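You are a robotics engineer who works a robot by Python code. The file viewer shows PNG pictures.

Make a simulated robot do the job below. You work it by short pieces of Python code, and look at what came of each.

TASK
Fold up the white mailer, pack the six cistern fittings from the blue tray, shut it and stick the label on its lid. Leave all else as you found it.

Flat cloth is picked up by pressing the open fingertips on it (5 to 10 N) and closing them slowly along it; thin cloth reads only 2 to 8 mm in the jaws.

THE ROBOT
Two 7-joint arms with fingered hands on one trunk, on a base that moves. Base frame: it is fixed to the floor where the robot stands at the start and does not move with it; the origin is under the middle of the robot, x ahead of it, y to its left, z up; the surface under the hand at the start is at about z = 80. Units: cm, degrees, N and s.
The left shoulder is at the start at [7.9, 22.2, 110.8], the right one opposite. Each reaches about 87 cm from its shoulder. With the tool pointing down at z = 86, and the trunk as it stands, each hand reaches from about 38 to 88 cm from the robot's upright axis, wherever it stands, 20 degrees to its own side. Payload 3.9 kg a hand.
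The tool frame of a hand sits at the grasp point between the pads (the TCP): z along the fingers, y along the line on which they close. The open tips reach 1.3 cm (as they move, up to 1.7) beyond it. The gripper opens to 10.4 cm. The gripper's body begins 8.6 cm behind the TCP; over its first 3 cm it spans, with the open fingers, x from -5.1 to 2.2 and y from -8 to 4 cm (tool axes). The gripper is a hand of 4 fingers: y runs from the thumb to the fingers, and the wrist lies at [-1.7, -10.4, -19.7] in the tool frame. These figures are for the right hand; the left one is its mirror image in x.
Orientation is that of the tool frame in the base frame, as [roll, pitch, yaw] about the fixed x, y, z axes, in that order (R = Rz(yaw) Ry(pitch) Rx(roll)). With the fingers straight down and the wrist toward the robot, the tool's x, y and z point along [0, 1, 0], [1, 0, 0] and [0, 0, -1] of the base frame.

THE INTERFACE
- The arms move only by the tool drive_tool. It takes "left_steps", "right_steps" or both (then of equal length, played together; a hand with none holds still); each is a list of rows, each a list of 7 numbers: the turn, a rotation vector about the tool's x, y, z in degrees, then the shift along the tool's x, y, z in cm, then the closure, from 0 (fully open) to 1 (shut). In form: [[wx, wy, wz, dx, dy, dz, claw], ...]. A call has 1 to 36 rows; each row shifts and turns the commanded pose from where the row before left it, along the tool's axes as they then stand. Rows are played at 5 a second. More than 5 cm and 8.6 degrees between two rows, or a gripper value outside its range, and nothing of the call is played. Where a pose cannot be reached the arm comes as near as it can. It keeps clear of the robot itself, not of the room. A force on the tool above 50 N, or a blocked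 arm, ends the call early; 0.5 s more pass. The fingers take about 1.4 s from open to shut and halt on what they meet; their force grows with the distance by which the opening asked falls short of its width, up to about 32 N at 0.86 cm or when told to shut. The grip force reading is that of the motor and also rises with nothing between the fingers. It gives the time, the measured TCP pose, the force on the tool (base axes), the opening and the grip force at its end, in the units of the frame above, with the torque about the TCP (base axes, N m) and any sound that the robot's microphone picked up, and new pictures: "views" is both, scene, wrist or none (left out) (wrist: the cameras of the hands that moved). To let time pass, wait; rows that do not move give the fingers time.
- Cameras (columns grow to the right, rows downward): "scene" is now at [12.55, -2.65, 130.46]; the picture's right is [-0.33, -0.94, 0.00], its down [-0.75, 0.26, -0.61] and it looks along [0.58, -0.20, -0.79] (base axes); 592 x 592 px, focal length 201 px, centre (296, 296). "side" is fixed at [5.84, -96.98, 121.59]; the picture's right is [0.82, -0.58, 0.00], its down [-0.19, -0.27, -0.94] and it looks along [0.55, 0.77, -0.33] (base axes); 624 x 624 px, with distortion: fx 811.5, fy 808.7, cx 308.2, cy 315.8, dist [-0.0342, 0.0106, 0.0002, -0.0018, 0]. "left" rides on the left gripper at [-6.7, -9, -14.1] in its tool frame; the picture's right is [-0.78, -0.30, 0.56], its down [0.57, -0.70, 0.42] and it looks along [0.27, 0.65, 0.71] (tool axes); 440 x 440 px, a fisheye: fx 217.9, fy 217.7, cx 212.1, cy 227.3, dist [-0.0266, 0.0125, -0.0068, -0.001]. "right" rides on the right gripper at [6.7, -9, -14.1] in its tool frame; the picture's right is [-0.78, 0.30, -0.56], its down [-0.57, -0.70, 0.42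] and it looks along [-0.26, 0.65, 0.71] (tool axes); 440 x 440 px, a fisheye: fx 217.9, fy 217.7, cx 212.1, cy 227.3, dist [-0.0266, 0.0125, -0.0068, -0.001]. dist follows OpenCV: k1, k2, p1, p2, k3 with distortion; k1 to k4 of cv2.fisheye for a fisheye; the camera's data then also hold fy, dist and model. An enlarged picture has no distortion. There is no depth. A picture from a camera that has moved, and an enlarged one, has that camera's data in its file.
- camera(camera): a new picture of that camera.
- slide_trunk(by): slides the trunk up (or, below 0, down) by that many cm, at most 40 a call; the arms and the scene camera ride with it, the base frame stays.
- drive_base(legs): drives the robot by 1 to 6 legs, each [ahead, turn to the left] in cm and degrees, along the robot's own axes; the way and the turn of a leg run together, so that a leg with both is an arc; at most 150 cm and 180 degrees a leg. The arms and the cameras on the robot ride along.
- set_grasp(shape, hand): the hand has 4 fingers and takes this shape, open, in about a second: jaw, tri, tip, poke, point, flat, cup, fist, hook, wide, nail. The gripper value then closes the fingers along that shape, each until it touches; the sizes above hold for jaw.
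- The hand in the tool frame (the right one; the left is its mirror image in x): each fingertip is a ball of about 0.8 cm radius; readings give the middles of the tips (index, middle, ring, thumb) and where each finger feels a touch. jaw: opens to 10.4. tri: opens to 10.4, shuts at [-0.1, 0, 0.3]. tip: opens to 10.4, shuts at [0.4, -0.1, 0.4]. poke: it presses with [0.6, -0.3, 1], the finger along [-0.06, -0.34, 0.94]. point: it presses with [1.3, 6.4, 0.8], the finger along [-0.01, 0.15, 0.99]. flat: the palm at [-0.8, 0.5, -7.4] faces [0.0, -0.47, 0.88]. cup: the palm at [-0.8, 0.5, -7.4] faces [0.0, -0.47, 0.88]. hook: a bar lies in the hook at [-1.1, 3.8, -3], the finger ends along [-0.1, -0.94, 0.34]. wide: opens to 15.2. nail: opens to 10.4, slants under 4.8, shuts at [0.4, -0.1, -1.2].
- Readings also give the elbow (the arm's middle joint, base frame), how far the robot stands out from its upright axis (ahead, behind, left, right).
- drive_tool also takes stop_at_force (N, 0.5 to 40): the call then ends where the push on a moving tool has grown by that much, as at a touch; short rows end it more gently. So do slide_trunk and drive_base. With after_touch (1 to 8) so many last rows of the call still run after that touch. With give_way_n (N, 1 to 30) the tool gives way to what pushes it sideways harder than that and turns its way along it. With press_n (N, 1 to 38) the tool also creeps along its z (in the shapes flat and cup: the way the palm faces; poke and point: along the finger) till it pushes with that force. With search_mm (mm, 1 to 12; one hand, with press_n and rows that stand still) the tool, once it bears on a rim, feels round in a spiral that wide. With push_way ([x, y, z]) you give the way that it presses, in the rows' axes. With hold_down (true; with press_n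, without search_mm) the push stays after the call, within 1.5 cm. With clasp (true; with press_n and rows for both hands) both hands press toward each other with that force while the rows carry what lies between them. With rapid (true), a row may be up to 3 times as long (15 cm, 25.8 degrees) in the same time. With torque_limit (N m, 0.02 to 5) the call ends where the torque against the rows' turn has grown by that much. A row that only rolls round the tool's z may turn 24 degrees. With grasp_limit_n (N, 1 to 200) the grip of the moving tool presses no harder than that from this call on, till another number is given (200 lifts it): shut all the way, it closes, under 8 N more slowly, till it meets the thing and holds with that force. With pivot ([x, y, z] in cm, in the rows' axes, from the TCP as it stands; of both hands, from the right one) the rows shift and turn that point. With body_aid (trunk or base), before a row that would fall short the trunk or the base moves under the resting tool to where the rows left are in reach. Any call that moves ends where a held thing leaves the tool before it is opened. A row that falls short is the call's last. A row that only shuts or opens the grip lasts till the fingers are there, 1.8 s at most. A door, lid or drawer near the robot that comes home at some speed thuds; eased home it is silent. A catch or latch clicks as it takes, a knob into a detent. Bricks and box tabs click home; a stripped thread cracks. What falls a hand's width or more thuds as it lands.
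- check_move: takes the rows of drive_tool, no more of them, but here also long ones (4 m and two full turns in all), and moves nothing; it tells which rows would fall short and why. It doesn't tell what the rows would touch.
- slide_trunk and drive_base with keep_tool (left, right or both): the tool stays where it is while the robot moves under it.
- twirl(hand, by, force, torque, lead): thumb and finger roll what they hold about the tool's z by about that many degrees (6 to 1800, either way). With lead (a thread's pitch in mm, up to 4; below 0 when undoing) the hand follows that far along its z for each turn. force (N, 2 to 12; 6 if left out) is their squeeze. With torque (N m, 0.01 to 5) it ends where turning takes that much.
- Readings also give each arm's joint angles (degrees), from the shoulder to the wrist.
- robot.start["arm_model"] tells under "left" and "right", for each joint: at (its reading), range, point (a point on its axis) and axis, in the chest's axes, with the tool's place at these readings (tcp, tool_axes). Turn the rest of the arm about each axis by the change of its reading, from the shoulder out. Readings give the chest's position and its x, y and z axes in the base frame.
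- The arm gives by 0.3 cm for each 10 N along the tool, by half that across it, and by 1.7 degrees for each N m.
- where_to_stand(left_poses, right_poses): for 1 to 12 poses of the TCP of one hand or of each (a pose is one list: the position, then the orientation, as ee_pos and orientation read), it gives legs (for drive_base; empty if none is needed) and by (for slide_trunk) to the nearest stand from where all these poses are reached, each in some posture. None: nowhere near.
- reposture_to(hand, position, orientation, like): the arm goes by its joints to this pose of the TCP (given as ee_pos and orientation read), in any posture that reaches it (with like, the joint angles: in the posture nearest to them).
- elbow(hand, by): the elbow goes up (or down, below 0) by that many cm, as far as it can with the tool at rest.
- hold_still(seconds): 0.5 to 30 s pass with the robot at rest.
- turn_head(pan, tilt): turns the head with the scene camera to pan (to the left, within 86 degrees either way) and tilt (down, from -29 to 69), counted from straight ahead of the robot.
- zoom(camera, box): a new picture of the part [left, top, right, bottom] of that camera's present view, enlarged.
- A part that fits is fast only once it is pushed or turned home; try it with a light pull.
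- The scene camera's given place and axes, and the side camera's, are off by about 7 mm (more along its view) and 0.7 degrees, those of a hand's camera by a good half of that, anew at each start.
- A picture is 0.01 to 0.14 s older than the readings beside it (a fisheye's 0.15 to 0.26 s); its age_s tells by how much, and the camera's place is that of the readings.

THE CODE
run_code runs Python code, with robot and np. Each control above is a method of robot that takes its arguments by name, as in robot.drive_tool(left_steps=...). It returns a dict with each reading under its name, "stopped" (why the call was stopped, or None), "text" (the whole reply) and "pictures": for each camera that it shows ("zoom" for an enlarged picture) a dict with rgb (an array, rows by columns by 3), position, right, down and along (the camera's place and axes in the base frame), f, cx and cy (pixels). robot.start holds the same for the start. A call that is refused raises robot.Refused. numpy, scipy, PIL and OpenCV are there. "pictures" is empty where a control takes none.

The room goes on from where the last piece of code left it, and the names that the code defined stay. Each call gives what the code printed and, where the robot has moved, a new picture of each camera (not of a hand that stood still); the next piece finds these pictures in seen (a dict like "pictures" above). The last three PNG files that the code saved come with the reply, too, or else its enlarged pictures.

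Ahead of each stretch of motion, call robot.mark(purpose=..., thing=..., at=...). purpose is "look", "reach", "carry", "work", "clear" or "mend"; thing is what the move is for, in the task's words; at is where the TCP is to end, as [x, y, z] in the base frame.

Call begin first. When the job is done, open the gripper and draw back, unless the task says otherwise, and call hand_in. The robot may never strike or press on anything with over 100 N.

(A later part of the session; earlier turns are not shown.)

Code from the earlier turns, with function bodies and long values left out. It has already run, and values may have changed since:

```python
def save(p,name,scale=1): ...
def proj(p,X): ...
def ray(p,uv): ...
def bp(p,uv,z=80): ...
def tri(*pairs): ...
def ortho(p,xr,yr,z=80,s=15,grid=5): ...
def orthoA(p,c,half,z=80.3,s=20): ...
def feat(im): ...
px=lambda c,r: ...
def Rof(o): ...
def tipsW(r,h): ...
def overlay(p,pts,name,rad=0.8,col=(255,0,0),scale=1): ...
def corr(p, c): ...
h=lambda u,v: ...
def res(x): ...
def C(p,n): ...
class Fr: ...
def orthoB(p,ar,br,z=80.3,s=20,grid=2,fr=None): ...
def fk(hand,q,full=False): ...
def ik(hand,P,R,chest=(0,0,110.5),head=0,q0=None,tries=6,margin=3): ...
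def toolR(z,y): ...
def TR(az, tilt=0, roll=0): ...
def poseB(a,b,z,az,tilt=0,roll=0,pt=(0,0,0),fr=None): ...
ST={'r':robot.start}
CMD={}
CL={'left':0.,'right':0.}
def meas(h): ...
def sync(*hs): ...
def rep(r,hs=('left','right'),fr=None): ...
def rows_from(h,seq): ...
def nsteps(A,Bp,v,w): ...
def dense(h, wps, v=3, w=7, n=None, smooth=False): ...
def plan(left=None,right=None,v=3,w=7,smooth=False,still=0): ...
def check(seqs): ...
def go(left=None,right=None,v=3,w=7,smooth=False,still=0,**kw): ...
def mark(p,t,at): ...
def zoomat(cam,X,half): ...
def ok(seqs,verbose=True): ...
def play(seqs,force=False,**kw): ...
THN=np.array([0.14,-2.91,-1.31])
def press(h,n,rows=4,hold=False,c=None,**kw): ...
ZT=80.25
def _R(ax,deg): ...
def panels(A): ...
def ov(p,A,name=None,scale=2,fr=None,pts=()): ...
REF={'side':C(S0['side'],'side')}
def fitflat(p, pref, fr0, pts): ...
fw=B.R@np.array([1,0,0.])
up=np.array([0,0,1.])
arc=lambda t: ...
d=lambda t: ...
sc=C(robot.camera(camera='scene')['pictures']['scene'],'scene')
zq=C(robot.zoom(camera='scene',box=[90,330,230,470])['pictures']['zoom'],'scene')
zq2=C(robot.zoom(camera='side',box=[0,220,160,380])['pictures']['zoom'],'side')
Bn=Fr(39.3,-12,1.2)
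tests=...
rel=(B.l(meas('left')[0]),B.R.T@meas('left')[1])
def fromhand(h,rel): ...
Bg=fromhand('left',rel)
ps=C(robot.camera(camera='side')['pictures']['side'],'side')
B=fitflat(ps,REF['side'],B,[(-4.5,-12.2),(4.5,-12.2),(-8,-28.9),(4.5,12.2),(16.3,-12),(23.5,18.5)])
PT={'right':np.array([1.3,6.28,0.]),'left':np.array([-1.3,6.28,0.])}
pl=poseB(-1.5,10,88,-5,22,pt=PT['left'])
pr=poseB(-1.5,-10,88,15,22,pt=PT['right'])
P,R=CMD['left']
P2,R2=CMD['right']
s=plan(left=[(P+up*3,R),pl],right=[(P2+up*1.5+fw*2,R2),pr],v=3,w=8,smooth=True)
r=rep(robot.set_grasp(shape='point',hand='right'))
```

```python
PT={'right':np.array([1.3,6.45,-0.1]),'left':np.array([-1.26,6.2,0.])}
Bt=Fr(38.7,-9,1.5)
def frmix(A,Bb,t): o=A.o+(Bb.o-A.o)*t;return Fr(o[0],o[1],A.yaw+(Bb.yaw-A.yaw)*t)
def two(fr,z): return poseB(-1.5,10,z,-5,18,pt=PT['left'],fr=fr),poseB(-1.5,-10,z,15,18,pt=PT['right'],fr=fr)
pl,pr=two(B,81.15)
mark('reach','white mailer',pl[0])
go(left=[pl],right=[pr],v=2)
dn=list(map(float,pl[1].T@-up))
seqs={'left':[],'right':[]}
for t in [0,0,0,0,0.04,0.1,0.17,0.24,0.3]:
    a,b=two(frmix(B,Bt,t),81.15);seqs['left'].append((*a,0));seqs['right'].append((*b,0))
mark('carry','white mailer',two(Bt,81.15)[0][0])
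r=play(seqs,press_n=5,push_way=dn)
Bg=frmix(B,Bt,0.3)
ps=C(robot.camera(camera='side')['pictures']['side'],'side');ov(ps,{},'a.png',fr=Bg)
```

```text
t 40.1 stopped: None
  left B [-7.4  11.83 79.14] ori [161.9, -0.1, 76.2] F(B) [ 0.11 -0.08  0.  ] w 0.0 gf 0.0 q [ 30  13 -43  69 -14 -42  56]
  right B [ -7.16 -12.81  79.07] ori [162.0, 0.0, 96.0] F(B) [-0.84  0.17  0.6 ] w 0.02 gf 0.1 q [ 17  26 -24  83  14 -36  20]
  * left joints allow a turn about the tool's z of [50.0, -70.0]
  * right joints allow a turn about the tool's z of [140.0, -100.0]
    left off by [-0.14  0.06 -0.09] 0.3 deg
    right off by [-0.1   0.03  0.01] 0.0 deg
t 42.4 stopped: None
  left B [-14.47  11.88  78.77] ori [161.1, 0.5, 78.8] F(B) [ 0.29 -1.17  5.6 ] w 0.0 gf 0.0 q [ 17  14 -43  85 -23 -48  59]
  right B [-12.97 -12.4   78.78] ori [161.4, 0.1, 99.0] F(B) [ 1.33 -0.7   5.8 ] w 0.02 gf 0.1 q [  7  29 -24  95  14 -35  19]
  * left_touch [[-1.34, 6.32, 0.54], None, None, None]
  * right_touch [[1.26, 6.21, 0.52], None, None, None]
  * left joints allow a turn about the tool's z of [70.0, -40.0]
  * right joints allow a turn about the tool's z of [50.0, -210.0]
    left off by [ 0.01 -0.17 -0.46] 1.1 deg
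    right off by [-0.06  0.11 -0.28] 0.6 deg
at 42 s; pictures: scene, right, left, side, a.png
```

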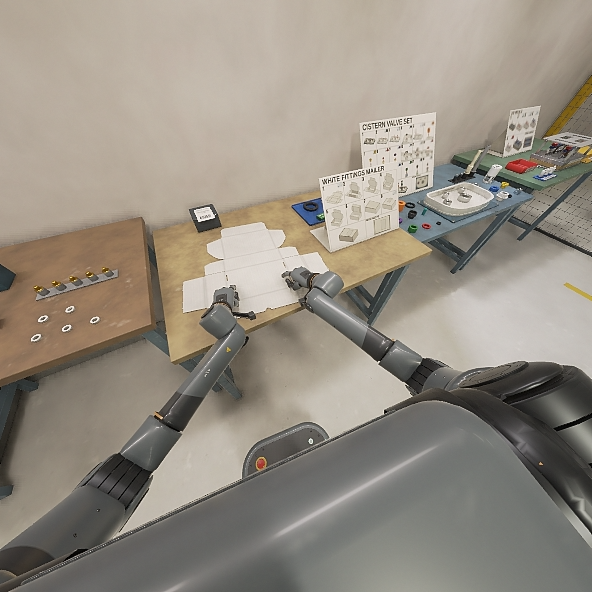

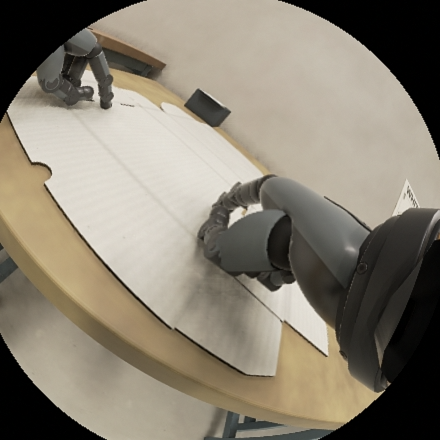

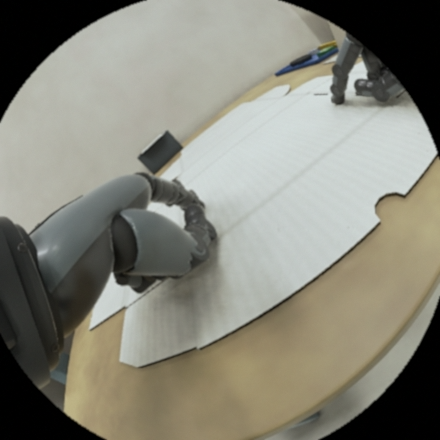

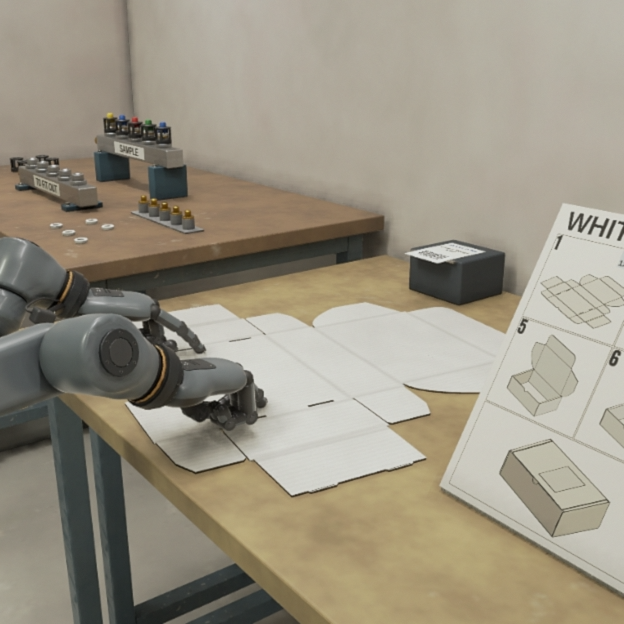

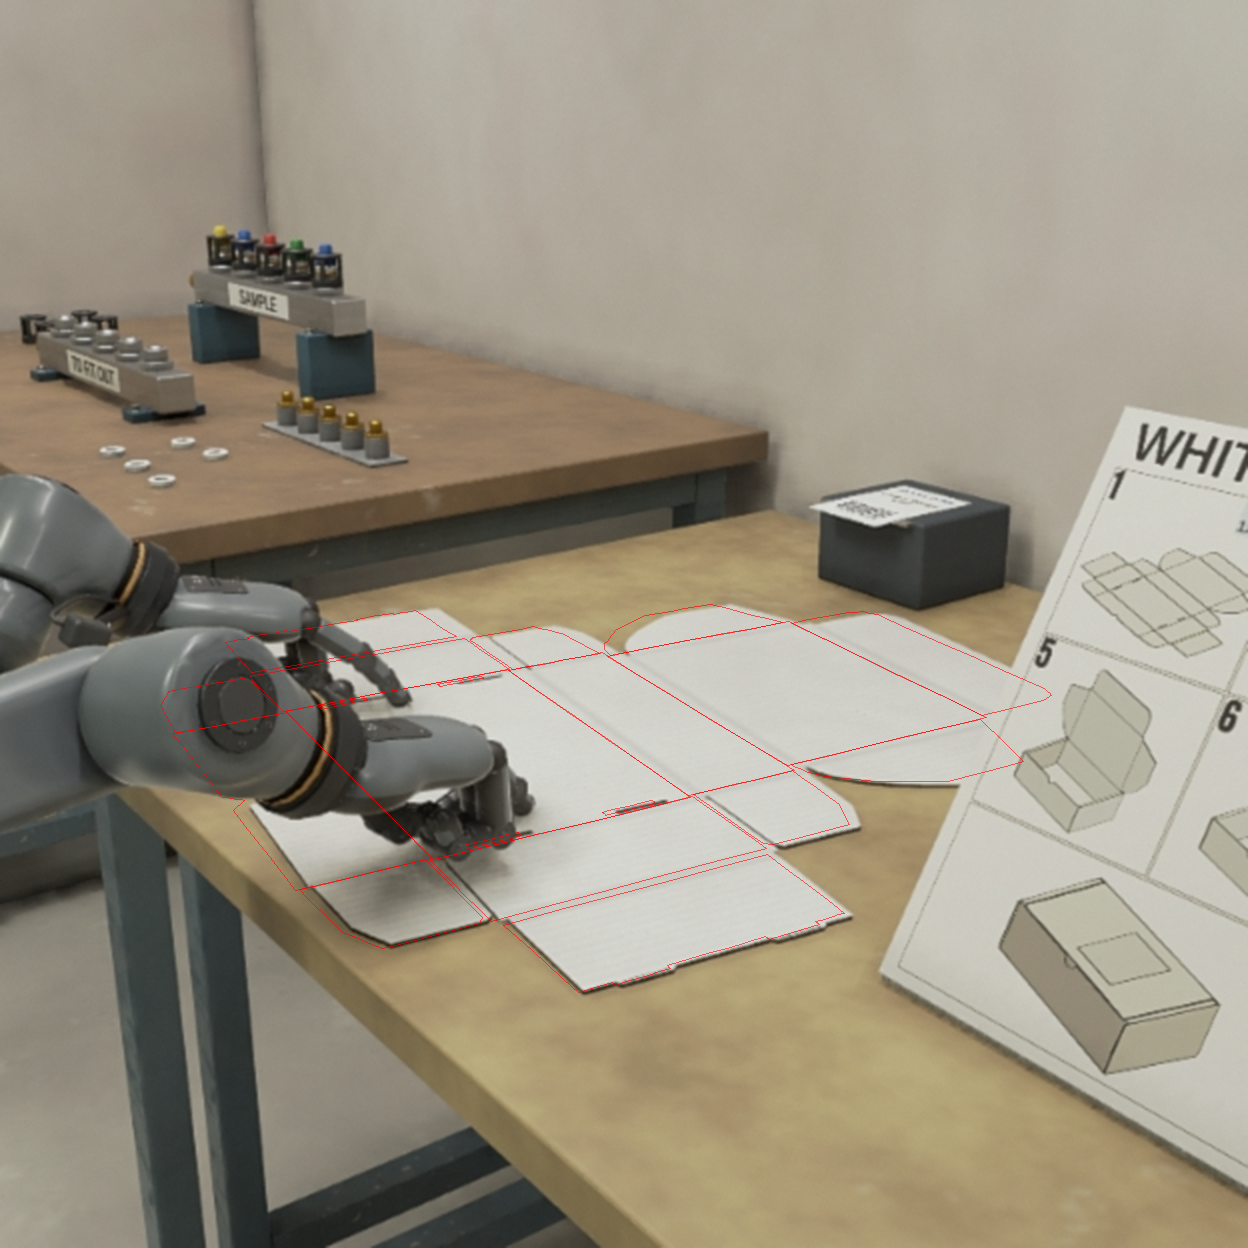

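```python
B=fitflat(ps,REF['side'],Bg,[(4.5,-12.2),(-8,-28.9),(4.5,12.2),(16.3,-12),(23.5,18.5),(15,-19.5),(-15,-19.5),(8,-28.9)])
tl,tr=B.l(tipsW(r,'left')[0]),B.l(tipsW(r,'right')[0]);print(tl,tr)
relL=(B.l(CMD['left'][0]),B.R.T@CMD['left'][1]);relR=(B.l(CMD['right'][0]),B.R.T@CMD['right'][1])
Bt=Fr(38.4,-9,2.2);print(Bt.w(tl),Bt.w(tr))
seqs={'left':[],'right':[]}
for t in list(np.linspace(0,1,14)[1:])+[1]:
    f=frmix(B,Bt,t)
    seqs['left'].append((f.w(relL[0]),f.R@relL[1],0));seqs['right'].append((f.w(relR[0]),f.R@relR[1],0))
r=play(seqs,press_n=5,push_way=dn)
ps=C(robot.camera(camera='side')['pictures']['side'],'side')
B=fitflat(ps,REF['side'],Bt,[(4.5,-12.2),(-8,-28.9),(4.5,12.2),(16.3,-12),(23.5,18.5),(15,-19.5),(-15,-19.5),(8,-28.9),(29.7,-18.5)])
ov(ps,{},'a.png');print(B.l(tipsW(r,'left')[0]),B.l(tipsW(r,'right')[0]))
```

```text
(4.5, -12.2) 0.98 [ 0.65 -0.25]
(-8, -28.9) 0.99 [0.3  0.05]
(4.5, 12.2) 0.99 [ 1.3 -0.3]
(16.3, -12) 0.99 [ 0.65 -0.55]
(23.5, 18.5) 0.99 [ 1.25 -0.8 ]
(15, -19.5) 0.81 [ 0.6 -0.5]
(-15, -19.5) 0.98 [0.55 0.2 ]
(8, -28.9) 0.45 [ 0.5  -0.35]
[ 54.51 -13.3   -7.21] 0.12407819561838096
[-2.43  9.89 80.97] [-2.33 -9.85 80.82]
[35.59  0.79 80.97] [ 36.45 -18.93  80.82]
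t 45.7 stopped: None
  left B [-26.72  12.17  78.79] ori [161.1, 0.0, 88.4] F(B) [ 1.68 -0.49  6.6 ] w 9.6 gf 0.1 q [-11  17 -51 110 -48 -61  69]
  right B [-22.24 -11.68  78.91] ori [161.4, -0.2, 108.5] F(B) [ 0.75 -1.12  5.5 ] w 0.02 gf 0.1 q [-16  40 -25 120  15 -31  15]
  * left_touch [[-1.33, 6.02, 0.46], None, None, None]
  * right_touch [[1.25, 6.12, 0.6], None, None, None]
  * left joints allow a turn about the tool's z of [340.0, -40.0]
  * right joints allow a turn about the tool's z of [50.0, -40.0]
    left off by [ 0.07 -0.12  0.02] 0.5 deg
    right off by [-0.14 -0.1   0.13] 0.3 deg
(4.5, -12.2) 0.99 [ 0.2 -0.3]
(-8, -28.9) 0.86 [ 0.15 -0.15]
(4.5, 12.2) 0.97 [ 0.4 -0.3]
(16.3, -12) 1.0 [ 0.25 -0.35]
(23.5, 18.5) 0.99 [ 0.35 -0.4 ]
(15, -19.5) 0.82 [ 0.25 -0.3 ]
(-15, -19.5) 0.82 [ 0.35 -0.25]
(8, -28.9) 0.6 [ 0.45 -0.3 ]
(29.7, -18.5) 0.46 [2.8 3. ]
[38.71 -9.24  1.87] 0.05823791435556558
[-3.03  9.95 80.77] [-2.75 -9.62 80.81]
at 46 s; pictures: scene, right, left, side, a.png
```

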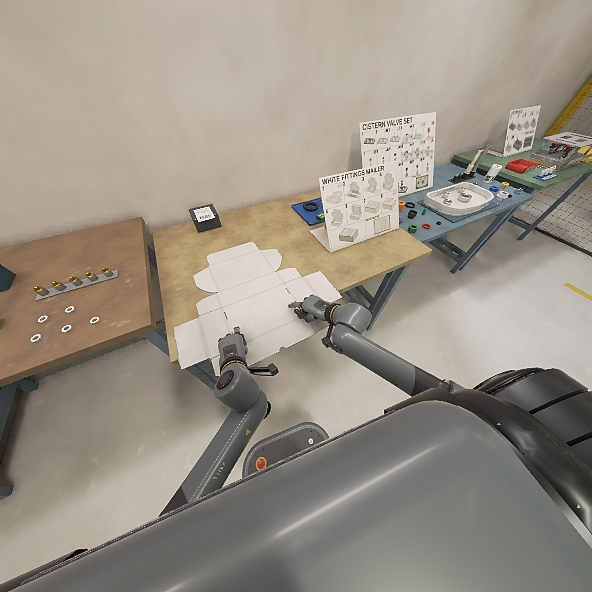

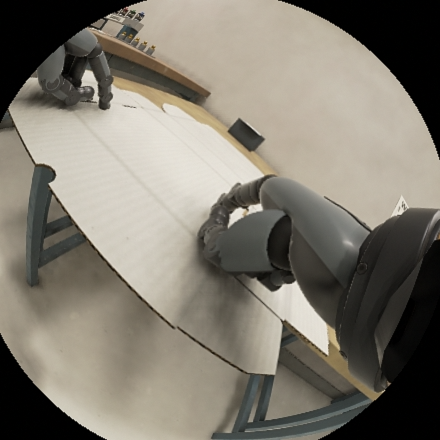

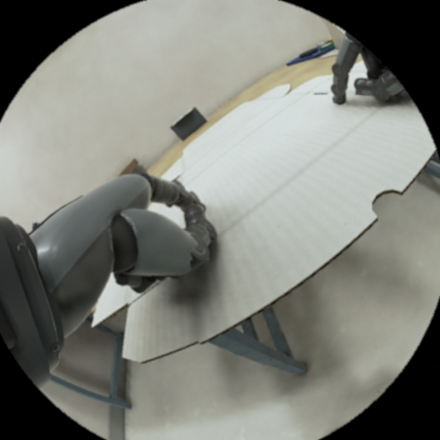

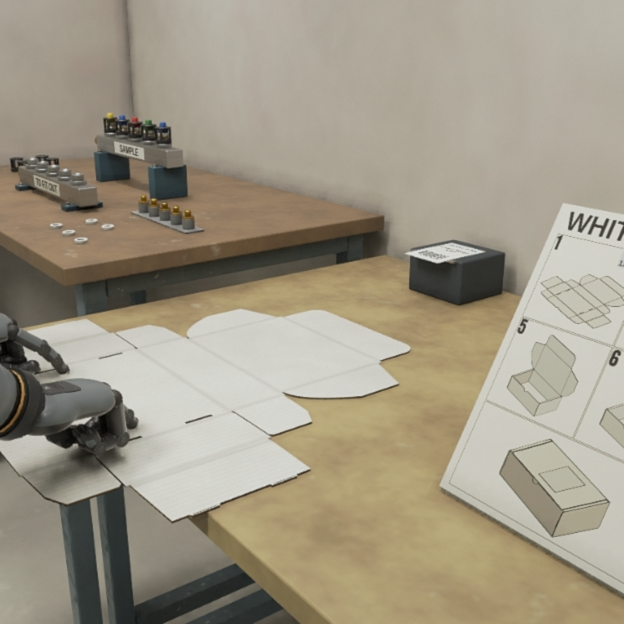

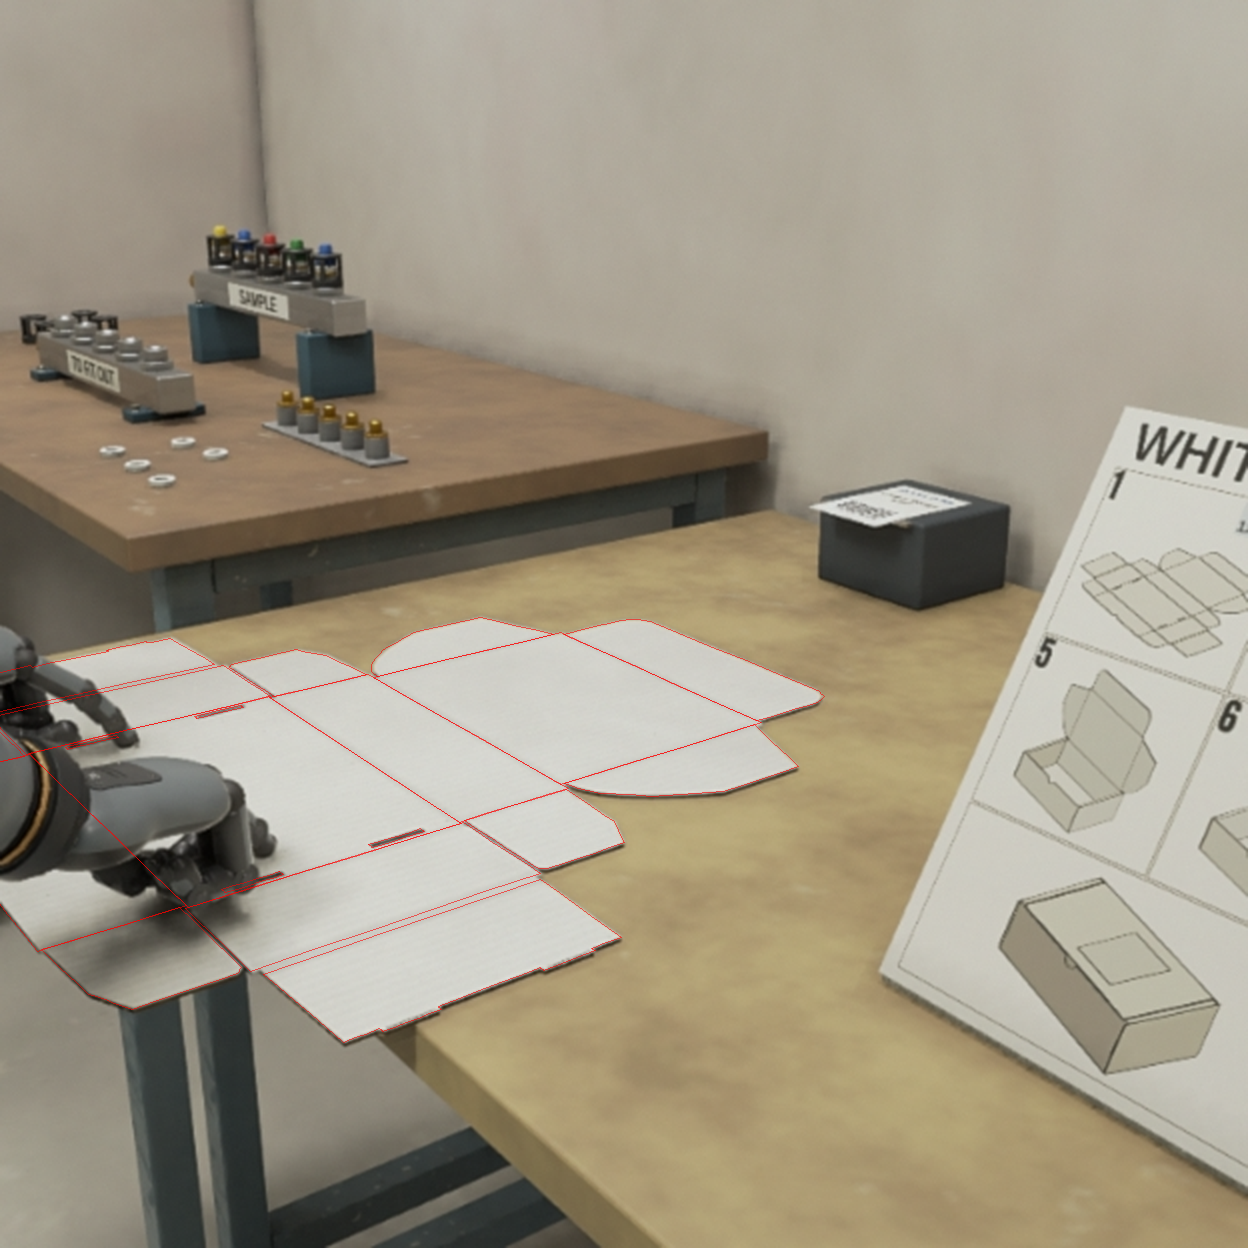

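```python
fw=B.R@np.array([1,0,0.]);lf=B.R@np.array([0,1,0.])
PT={'right':np.array([1.3,6.3,0.]),'left':np.array([-1.3,6.3,0.])}
def tipR(a,b,z,az,tilt,roll=0): return poseB(a,b,z,az,tilt,roll,pt=PT['right'])
def tipL(a,b,z,az,tilt,roll=0): return poseB(a,b,z,az,tilt,roll,pt=PT['left'])
hl=poseB(2.7,5,84.5,-75,0)
s=plan(left=[tipL(-2.8,9,83.5,-12,15),hl],right=[tipR(-4,-9.5,83.5,17,20),tipR(-13,-8,85,25,40),tipR(-18,-7,82.5,30,52),tipR(-18,-6.5,79.3,30,55),tipR(-16.5,-6,78.4,30,55),tipR(-14.3,-6,78.3,30,55)],v=2.5,w=8,smooth=True)
if ok(s):
    mark('reach','white mailer',s['right'][-1][0])
    r=play(s);print(B.l(tipsW(r,'right')[0]))
    rep(robot.set_grasp(shape='jaw',hand='left'),());CL['left']=0
    mark('work','white mailer',B.w([2.7,5,81.4]))
    go(left=[poseB(2.7,5,81.7,-75,1)],v=1.2)
    r=press('left',18,5,hold=True);print(B.l(tipsW(r,'left')))
```

```text
check: every row is in reach
left 
t 48.8 stopped: None
  left B [ 2.7   5.13 84.03] ori [-179.7, 0.8, 17.2] F(B) [-0.61 -0.18 -0.2 ] w 0.01 gf 0.0 q [ 39  32 -49  96  58 -61 -12]
  right B [-16.82  -8.94  72.7 ] ori [125.7, 0.0, 122.3] F(B) [-0.81 -0.27 -0.2 ] w 0.02 gf 0.0 q [-22  43 -40  94  15  41   4]
  * left joints allow a turn about the tool's z of [90.0, -140.0]
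  * right joints allow a turn about the tool's z of [70.0, -210.0]
    left off by [ 0.    0.13 -0.47] 0.9 deg
    right off by [-0.04 -0.01 -0.44] 0.8 deg
[-14.3   -5.99  77.77]
t 49.7 stopped: None
t 51.1 stopped: None
  left B [ 2.68  4.99 81.36] ori [178.8, 0.3, 17.1] F(B) [-2.07  0.97  4.7 ] w 9.65 gf 0.1 q [ 37  31 -50  94  58 -57 -15]
  * left_touch [None, [1.28, 6.21, 1.22], None, None]
  * left joints allow a turn about the tool's z of [80.0, -130.0]
    left off by [-0.02 -0.01 -0.34] 0.4 deg
t 52.7 stopped: None
  left B [ 2.64  4.91 81.25] ori [178.0, -0.2, 17.1] F(B) [-3.83  5.33 19.1 ] w 9.45 gf 0.0 q [ 37  31 -50  94  57 -56 -16]
  * left_mean force [-1.47, 3.0, 14.13]
  * left_still pressing with 18
  * left_touch [None, [1.07, 6.18, 1.19], None, [-0.14, -6.54, 0.76]]
  * right_mean force [-0.15, 0.0, -0.05]
  * left joints allow a turn about the tool's z of [80.0, -120.0]
[[ 3.   -1.11 81.19]
 [ 5.29 -0.59 80.99]
 [ 7.54  0.03 81.56]
 [ 0.98 10.76 81.06]]
at 53 s; pictures: scene, right, left, side
```

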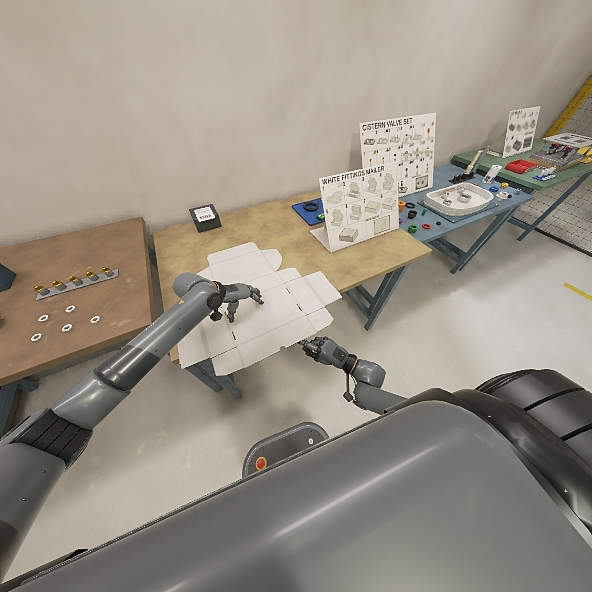

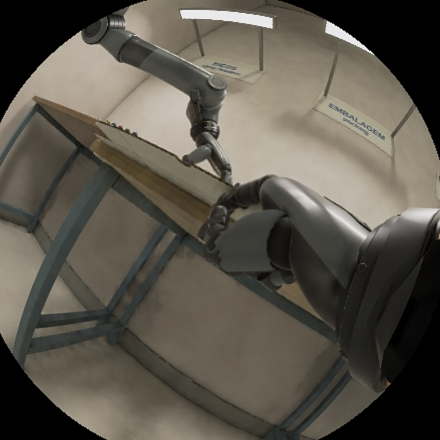

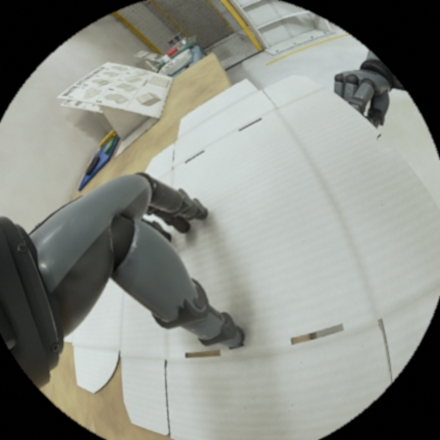

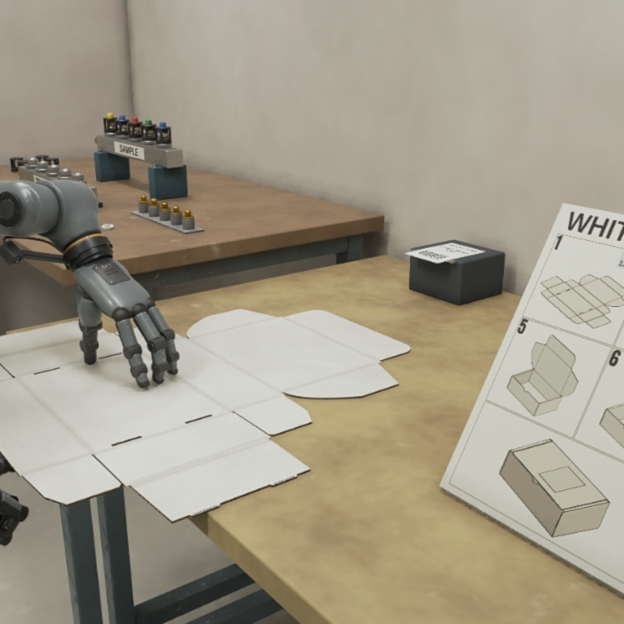

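```python
sync('right')
def fpt(th,r=6.3,off=1.1):
    t=np.radians(th);return -8.4-r*np.cos(t)-off*np.sin(t),ZT+r*np.sin(t)-off*np.cos(t)
def fpose(th,b=-6):
    a,z=fpt(th);return tipR(a,b,z,30-10*th/130,np.interp(th,[0,30,130],[55,55,32]))
mark('work','white mailer',fpose(115)[0])
for ths in ([0,15,30,45],[60,75,90,105,115]):
    r=go(right=[fpose(t) for t in ths],v=1.1,w=5,still=3);print(B.l(tipsW(r,'right')[0]))
save(zoomat('side',B.w([-6,-10,83]),130),'a.png',1.5)
r=go(right=[fpose(t) for t in (100,85,72)],v=1.2,w=5,still=2);print(B.l(tipsW(r,'right')[0]))
z=zoomat('side',B.w([-6,-10,83]),130);ov(z,{'F':80},'b.png',1.5)
```

```text
t 55.6 stopped: None
  right B [-16.73  -9.04  78.97] ori [128.8, 0.2, 118.0] F(B) [-1.13 -0.86 -5.1 ] w 0.02 gf 0.1 q [-32  44 -31 112  15  27   3]
  * left_mean force [-0.21, 2.92, 18.49]
  * left_still pressing with 18
  * left_touch [None, [0.68, 6.45, 1.23], None, [-0.33, -6.61, 0.84]]
  * right_mean force [-1.76, -1.32, -4.75]
  * right_touch [[0.9, 6.99, -0.27], None, None, None]
  * right joints allow a turn about the tool's z of [50.0, -270.0]
    right off by [-0.17 -0.12 -0.02] 0.6 deg
[-13.76  -6.15  83.83]
t 58.5 stopped: None
  right B [-11.15  -9.1   83.01] ori [144.0, 0.0, 113.0] F(B) [-2.66  1.19  0.9 ] w 0.02 gf 0.1 q [-28  38 -24 126  14 -10   7]
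  * left_mean force [1.53, 0.3, 17.07]
  * left_still pressing with 18
  * left_touch [None, [1.14, 6.25, 1.24], None, [-0.35, -6.54, 0.81]]
  * right_mean force [-3.81, 0.37, -1.07]
  * right_touch [[0.85, 7.2, 0.52], None, None, None]
  * right joints allow a turn about the tool's z of [30.0, -300.0]
    right off by [-0.1  -0.03  0.24] 0.6 deg
[-6.76 -5.98 86.77]
t 62.1 stopped: None
  right B [-14.88  -9.07  81.53] ori [134.8, -0.1, 116.0] F(B) [-1.48  0.75 -1.8 ] w 0.02 gf 0.0 q [-33  43 -27 121  15  12   4]
  * left_mean force [1.46, 0.47, 17.53]
  * left_still pressing with 18
  * left_touch [None, [1.12, 6.3, 1.26], None, [-0.37, -6.48, 0.76]]
  * right_mean force [-1.11, -0.38, -0.51]
  * right_touch [[0.94, 7.11, 0.49], None, None, None]
  * right joints allow a turn about the tool's z of [40.0, -280.0]
    right off by [ 0.01 -0.05  0.11] 0.4 deg
[-11.4   -5.99  86.14]
at 63 s; pictures: scene, right, side, a.png, b.png
```

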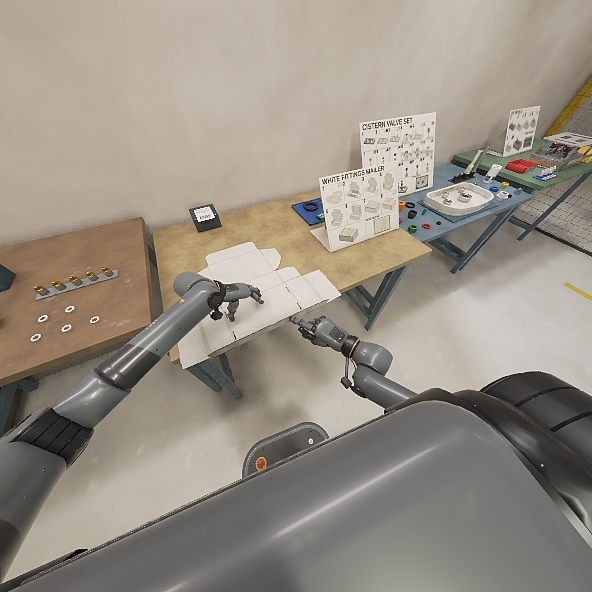

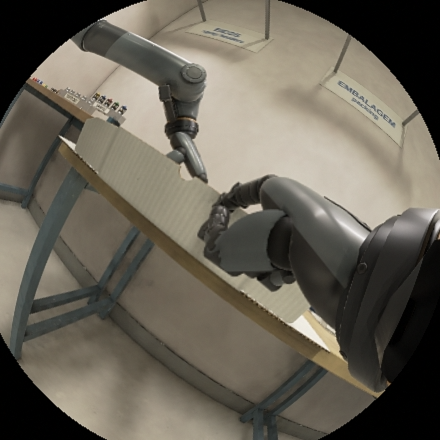

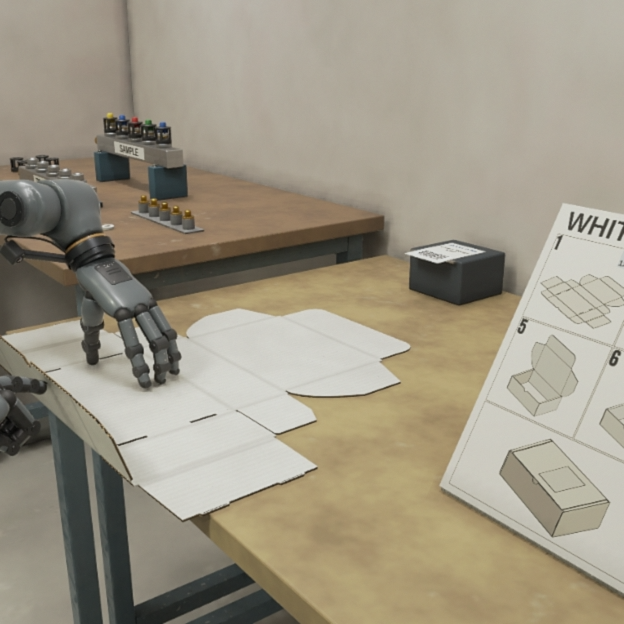

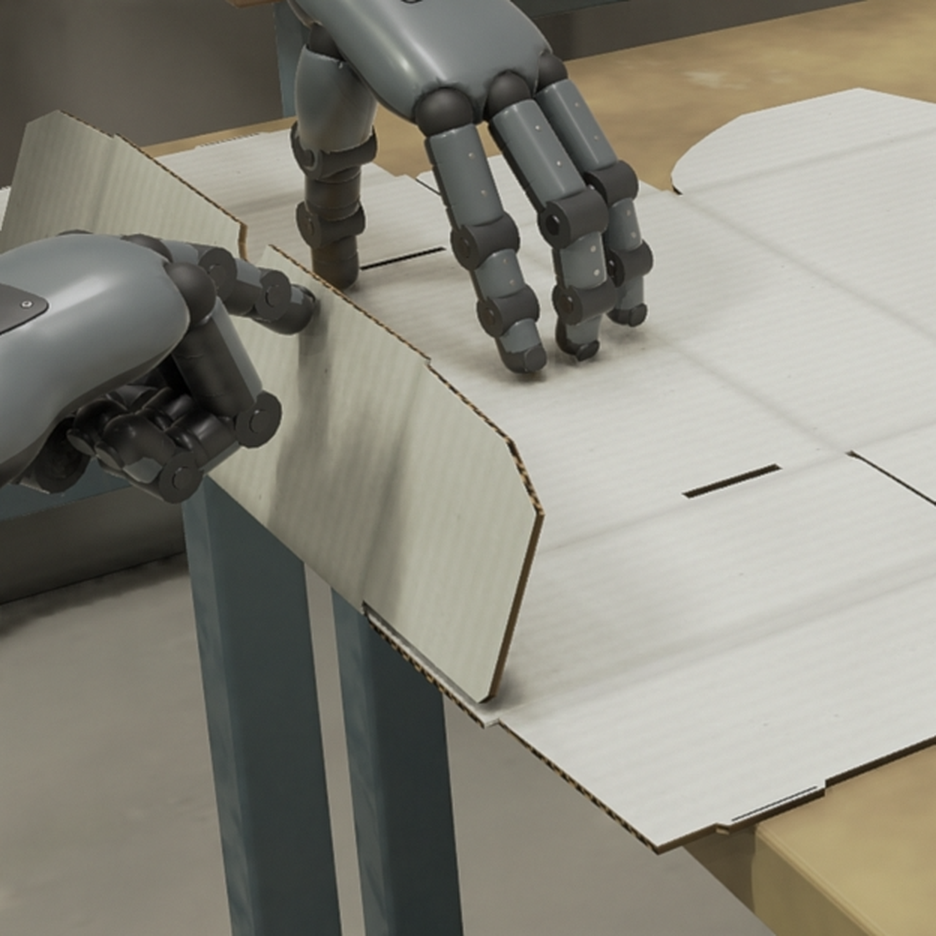

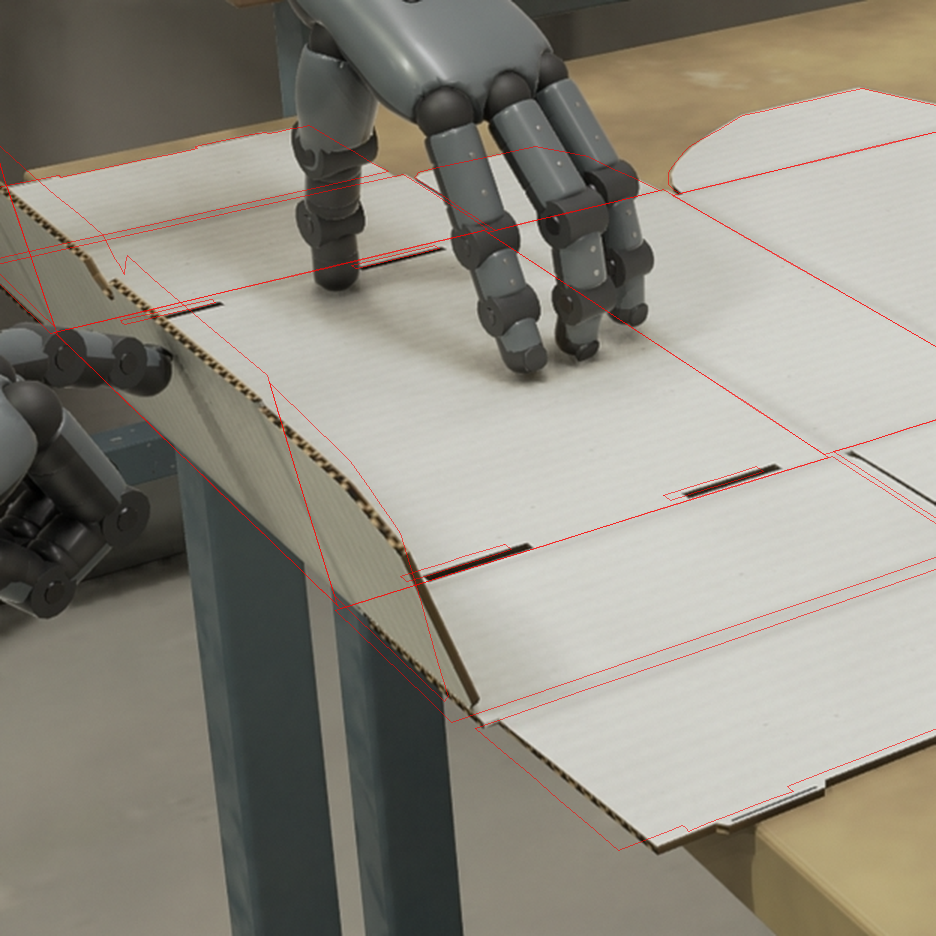

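```python
def refit(pts=((4.5,-12.2),(-4.5,-12.2),(-8,-28.9),(8,-28.9),(16.3,-12),(23.5,18.5),(15,-19.5),(16.3,12))):
    global B,fw,lf
    ps=C(robot.camera(camera='side')['pictures']['side'],'side');B=fitflat(ps,REF['side'],B,pts);fw=B.R[:,0];lf=B.R[:,1]
refit();print(B.l(tipsW(ST['r'],'left')))
def fpose(th,b=-6):
    a,z=fpt(th,6.0);return tipR(a,b,z,np.interp(th,[0,130,170],[30,20,15]),np.interp(th,[0,30,130,160],[55,55,28,12]))
s=plan(right=[fpose(t) for t in (85,100,115,130,145,158)],v=1.2,w=5,still=6)
if ok(s):
    mark('work','white mailer',s['right'][-1][0])
    r=play(s);print(B.l(tipsW(r,'right')[0]))
    z=zoomat('side',B.w([-6,-10,83]),130);ov(z,{'F':158},'a.png',1.5)
    r=go(right=[fpose(t) for t in (145,130,115,100,88)],v=1.6,w=6,still=3);print(B.l(tipsW(r,'right')[0]))
    z=zoomat('side',B.w([-6,-10,83]),130);ov(z,{'F':88},'b.png',1.5)
```

```text
(4.5, -12.2) 0.99 [ 0.5  -0.15]
(-4.5, -12.2) 0.92 [ 0.75 -0.35]
(-8, -28.9) 0.77 [ 0.85 -0.4 ]
(8, -28.9) 0.57 [ 1.1  -0.15]
(16.3, -12) 0.99 [0.55 0.15]
(23.5, 18.5) 0.99 [0.   0.25]
(15, -19.5) 0.83 [0.75 0.1 ]
(16.3, 12) 0.38 [-2.1   0.15]
[39.07 -9.46  3.05] 0.13857890101909476
[[ 2.74 -0.93 81.31]
 [ 4.94 -0.32 81.09]
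 [ 7.3   0.14 81.68]
 [ 1.04 10.84 80.96]]
check: every row is in reach
right 
t 68.5 stopped: None
  right B [-8.86 -9.08 83.09] ori [165.0, 0.0, 109.7] F(B) [-12.17  -1.05  11.8 ] w 0.02 gf 0.0 q [-12  37 -26 127  15 -46  15]
  * left_mean force [4.54, 0.61, 18.06]
  * left_still pressing with 18
  * left_touch [None, [0.99, 6.07, 1.24], None, [-0.28, -6.37, 0.95]]
  * right_mean force [-11.35, -1.88, 11.58]
  * right_touch [[0.96, 6.95, 0.69], None, None, None]
  * right joints allow a turn about the tool's z of [60.0, -280.0]
    right off by [-0.09 -0.09  1.  ] 1.9 deg
[-3.5  -6.12 84.59]
t 72.4 stopped: None
  right B [-13.66  -9.22  82.26] ori [140.5, 0.0, 115.8] F(B) [ 0.04  0.7  -0.2 ] w 9.58 gf 0.0 q [-30  44 -25 124  19   0   4]
  * left_mean force [1.07, 3.89, 18.22]
  * left_still pressing with 18
  * left_touch [None, [0.98, 6.31, 1.31], None, [-0.52, -6.28, 0.93]]
  * right_mean force [-0.34, 0.04, -0.04]
  * right_touch [[0.89, 7.04, 0.65], None, None, None]
  * right joints allow a turn about the tool's z of [40.0, -290.0]
    right off by [ 0.01 -0.11  0.05] 0.5 deg
[-9.7  -6.19 86.23]
at 73 s; pictures: scene, right, side, a.png, b.png
```

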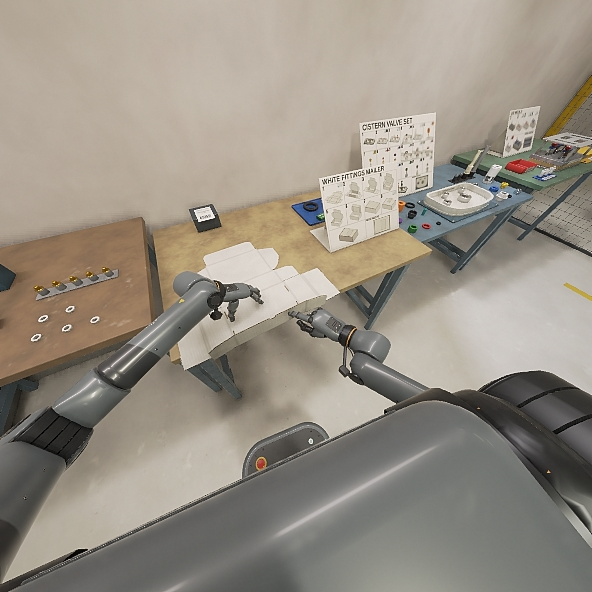

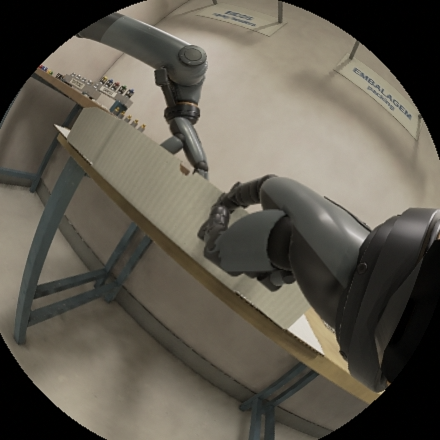

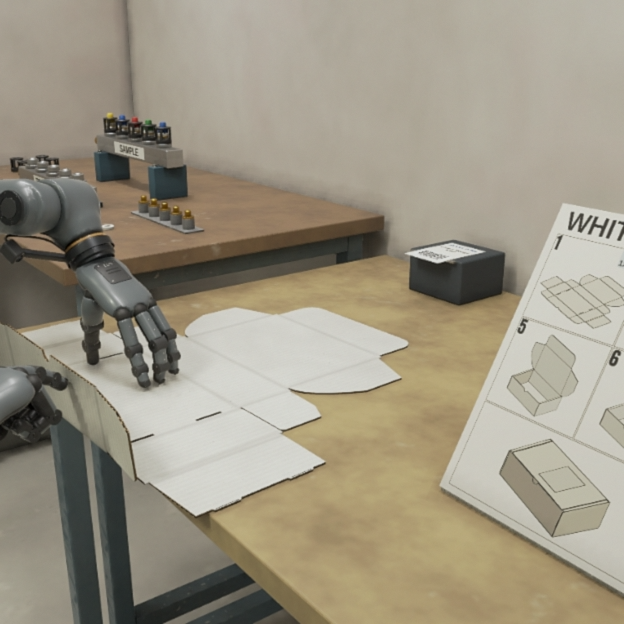

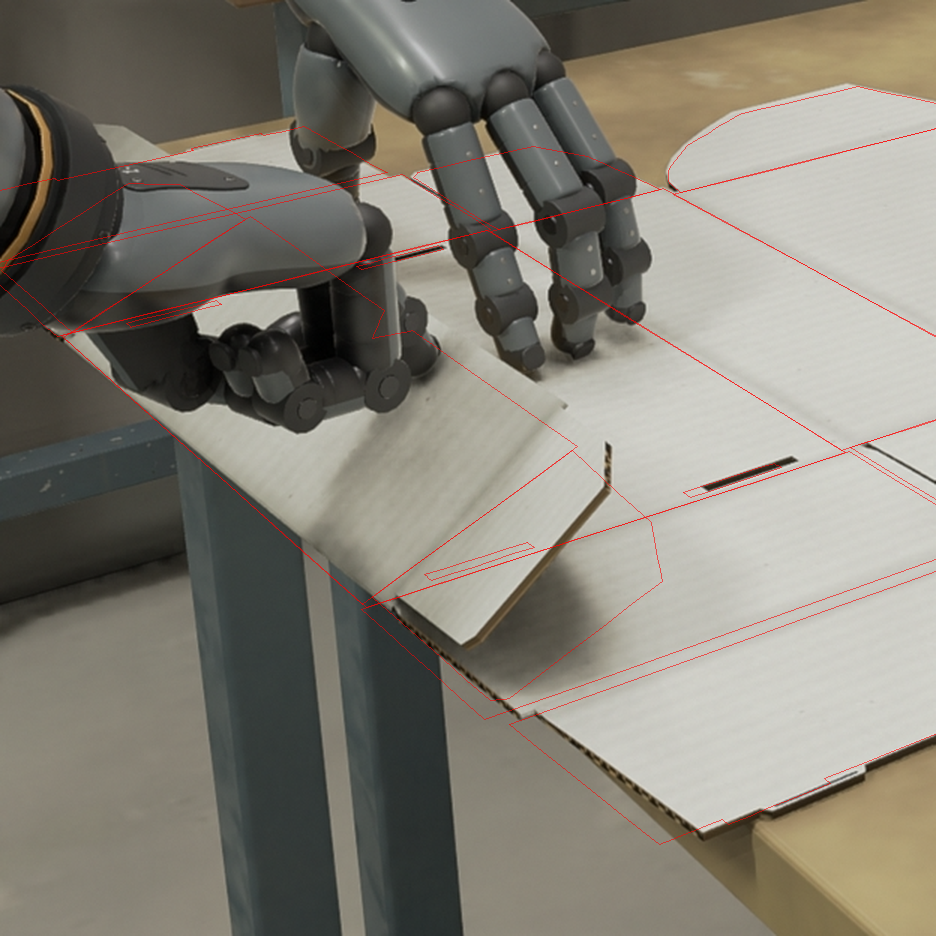

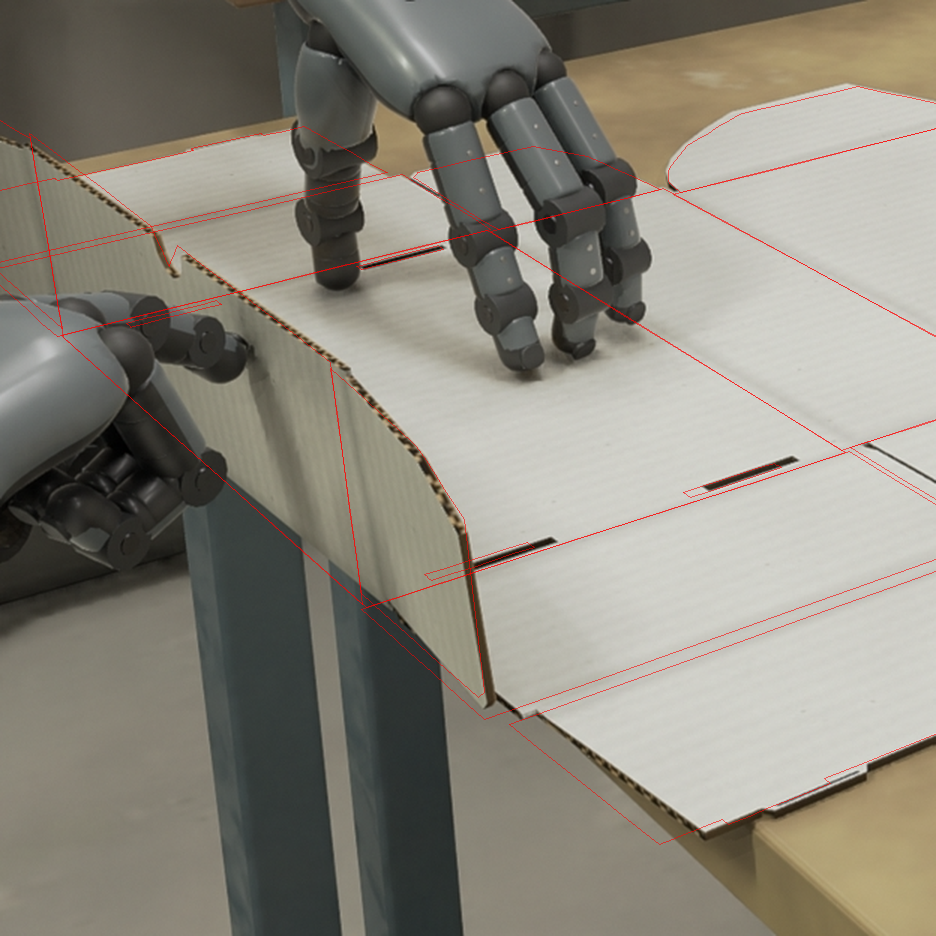

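```python
refit(((4.5,-12.2),(-8,-28.9),(16.3,-12),(23.5,18.5),(29.7,18.5),(15,-19.5),(39,-10.5)))
def onpanel(name,A,a,b,off=1.1):
    # box coordinates of a point off the outer face of a panel, given in flat coordinates
    return panels(A)[1][name](np.array([a,b,-off]))
def earR(e,F=80,r=5.8,hh=3.0):
    p=onpanel('eFR',{'F':F,'eFR':e},-8.4-hh,-12.55-r);return tipR(*p,np.interp(e,[0,145],[22,88]),np.interp(e,[0,60],[32,24]))
w0=[tipR(-12.3,-9,85.3,23,38),tipR(-12,-16,83.6,22,33)]
s=plan(right=w0+[earR(e) for e in (0,20,40,60,80,100,120,135,146)],v=1.6,w=7,still=3)
print([B.l(x[0]+x[1]@PT['right']).round(1) for x in s['right'][::4]])
if ok(s):
    mark('work','white mailer',s['right'][-1][0])
    r=play(s);print(B.l(tipsW(r,'right')[0]))
    ov(zoomat('scene',B.w([-4,-8,83]),45),{'F':76,'eFR':138},'a.png',1.5)
    ov(zoomat('left',B.w([-6,-10,83]),80),{'F':76,'eFR':138},'b.png',2)
```

```text
(4.5, -12.2) 0.98 [0.7 0.1]
(-8, -28.9) 0.84 [ 1.15 -0.2 ]
(16.3, -12) 0.99 [0.7 0.5]
(23.5, 18.5) 0.99 [-0.1   0.65]
(29.7, 18.5) 0.98 [-0.15  0.75]
(15, -19.5) 0.83 [0.95 0.4 ]
(39, -10.5) 0.5 [-0.8  3. ]
[39.45 -9.43  4.59] 0.053585255250649055
[array([-11. ,  -7. ,  85.9]), array([-12.1, -12.7,  84.4]), array([-10.2, -18.1,  83.1]), array([ -5.6, -17.3,  83.8]), array([ -3.1, -12.6,  84.2]), array([-4.8, -8.4, 83.9])]
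check: every row is in reach
right 
t 81.3 stopped: None
  right B [ -3.87 -14.25  81.34] ori [155.9, -0.3, -177.6] F(B) [-0.24 -0.48  0.2 ] w 0.0 gf 0.1 q [ 53  55 -90  53 -15  74  54]
  * left_mean force [1.22, 0.01, 17.74]
  * left_still pressing with 18
  * left_touch [None, [1.05, 6.39, 1.21], None, [-0.37, -6.41, 0.79]]
  * right_mean force [0.44, -0.46, 0.15]
  * right_touch [[1.8, 6.9, 0.63], None, None, None]
  * right joints allow a turn about the tool's z of [270.0, -360.0]
    right off by [-0.14 -0.1  -0.02] 0.4 deg
[-4.92 -8.55 83.89]
at 83 s; pictures: scene, right, side, a.png, b.png
```

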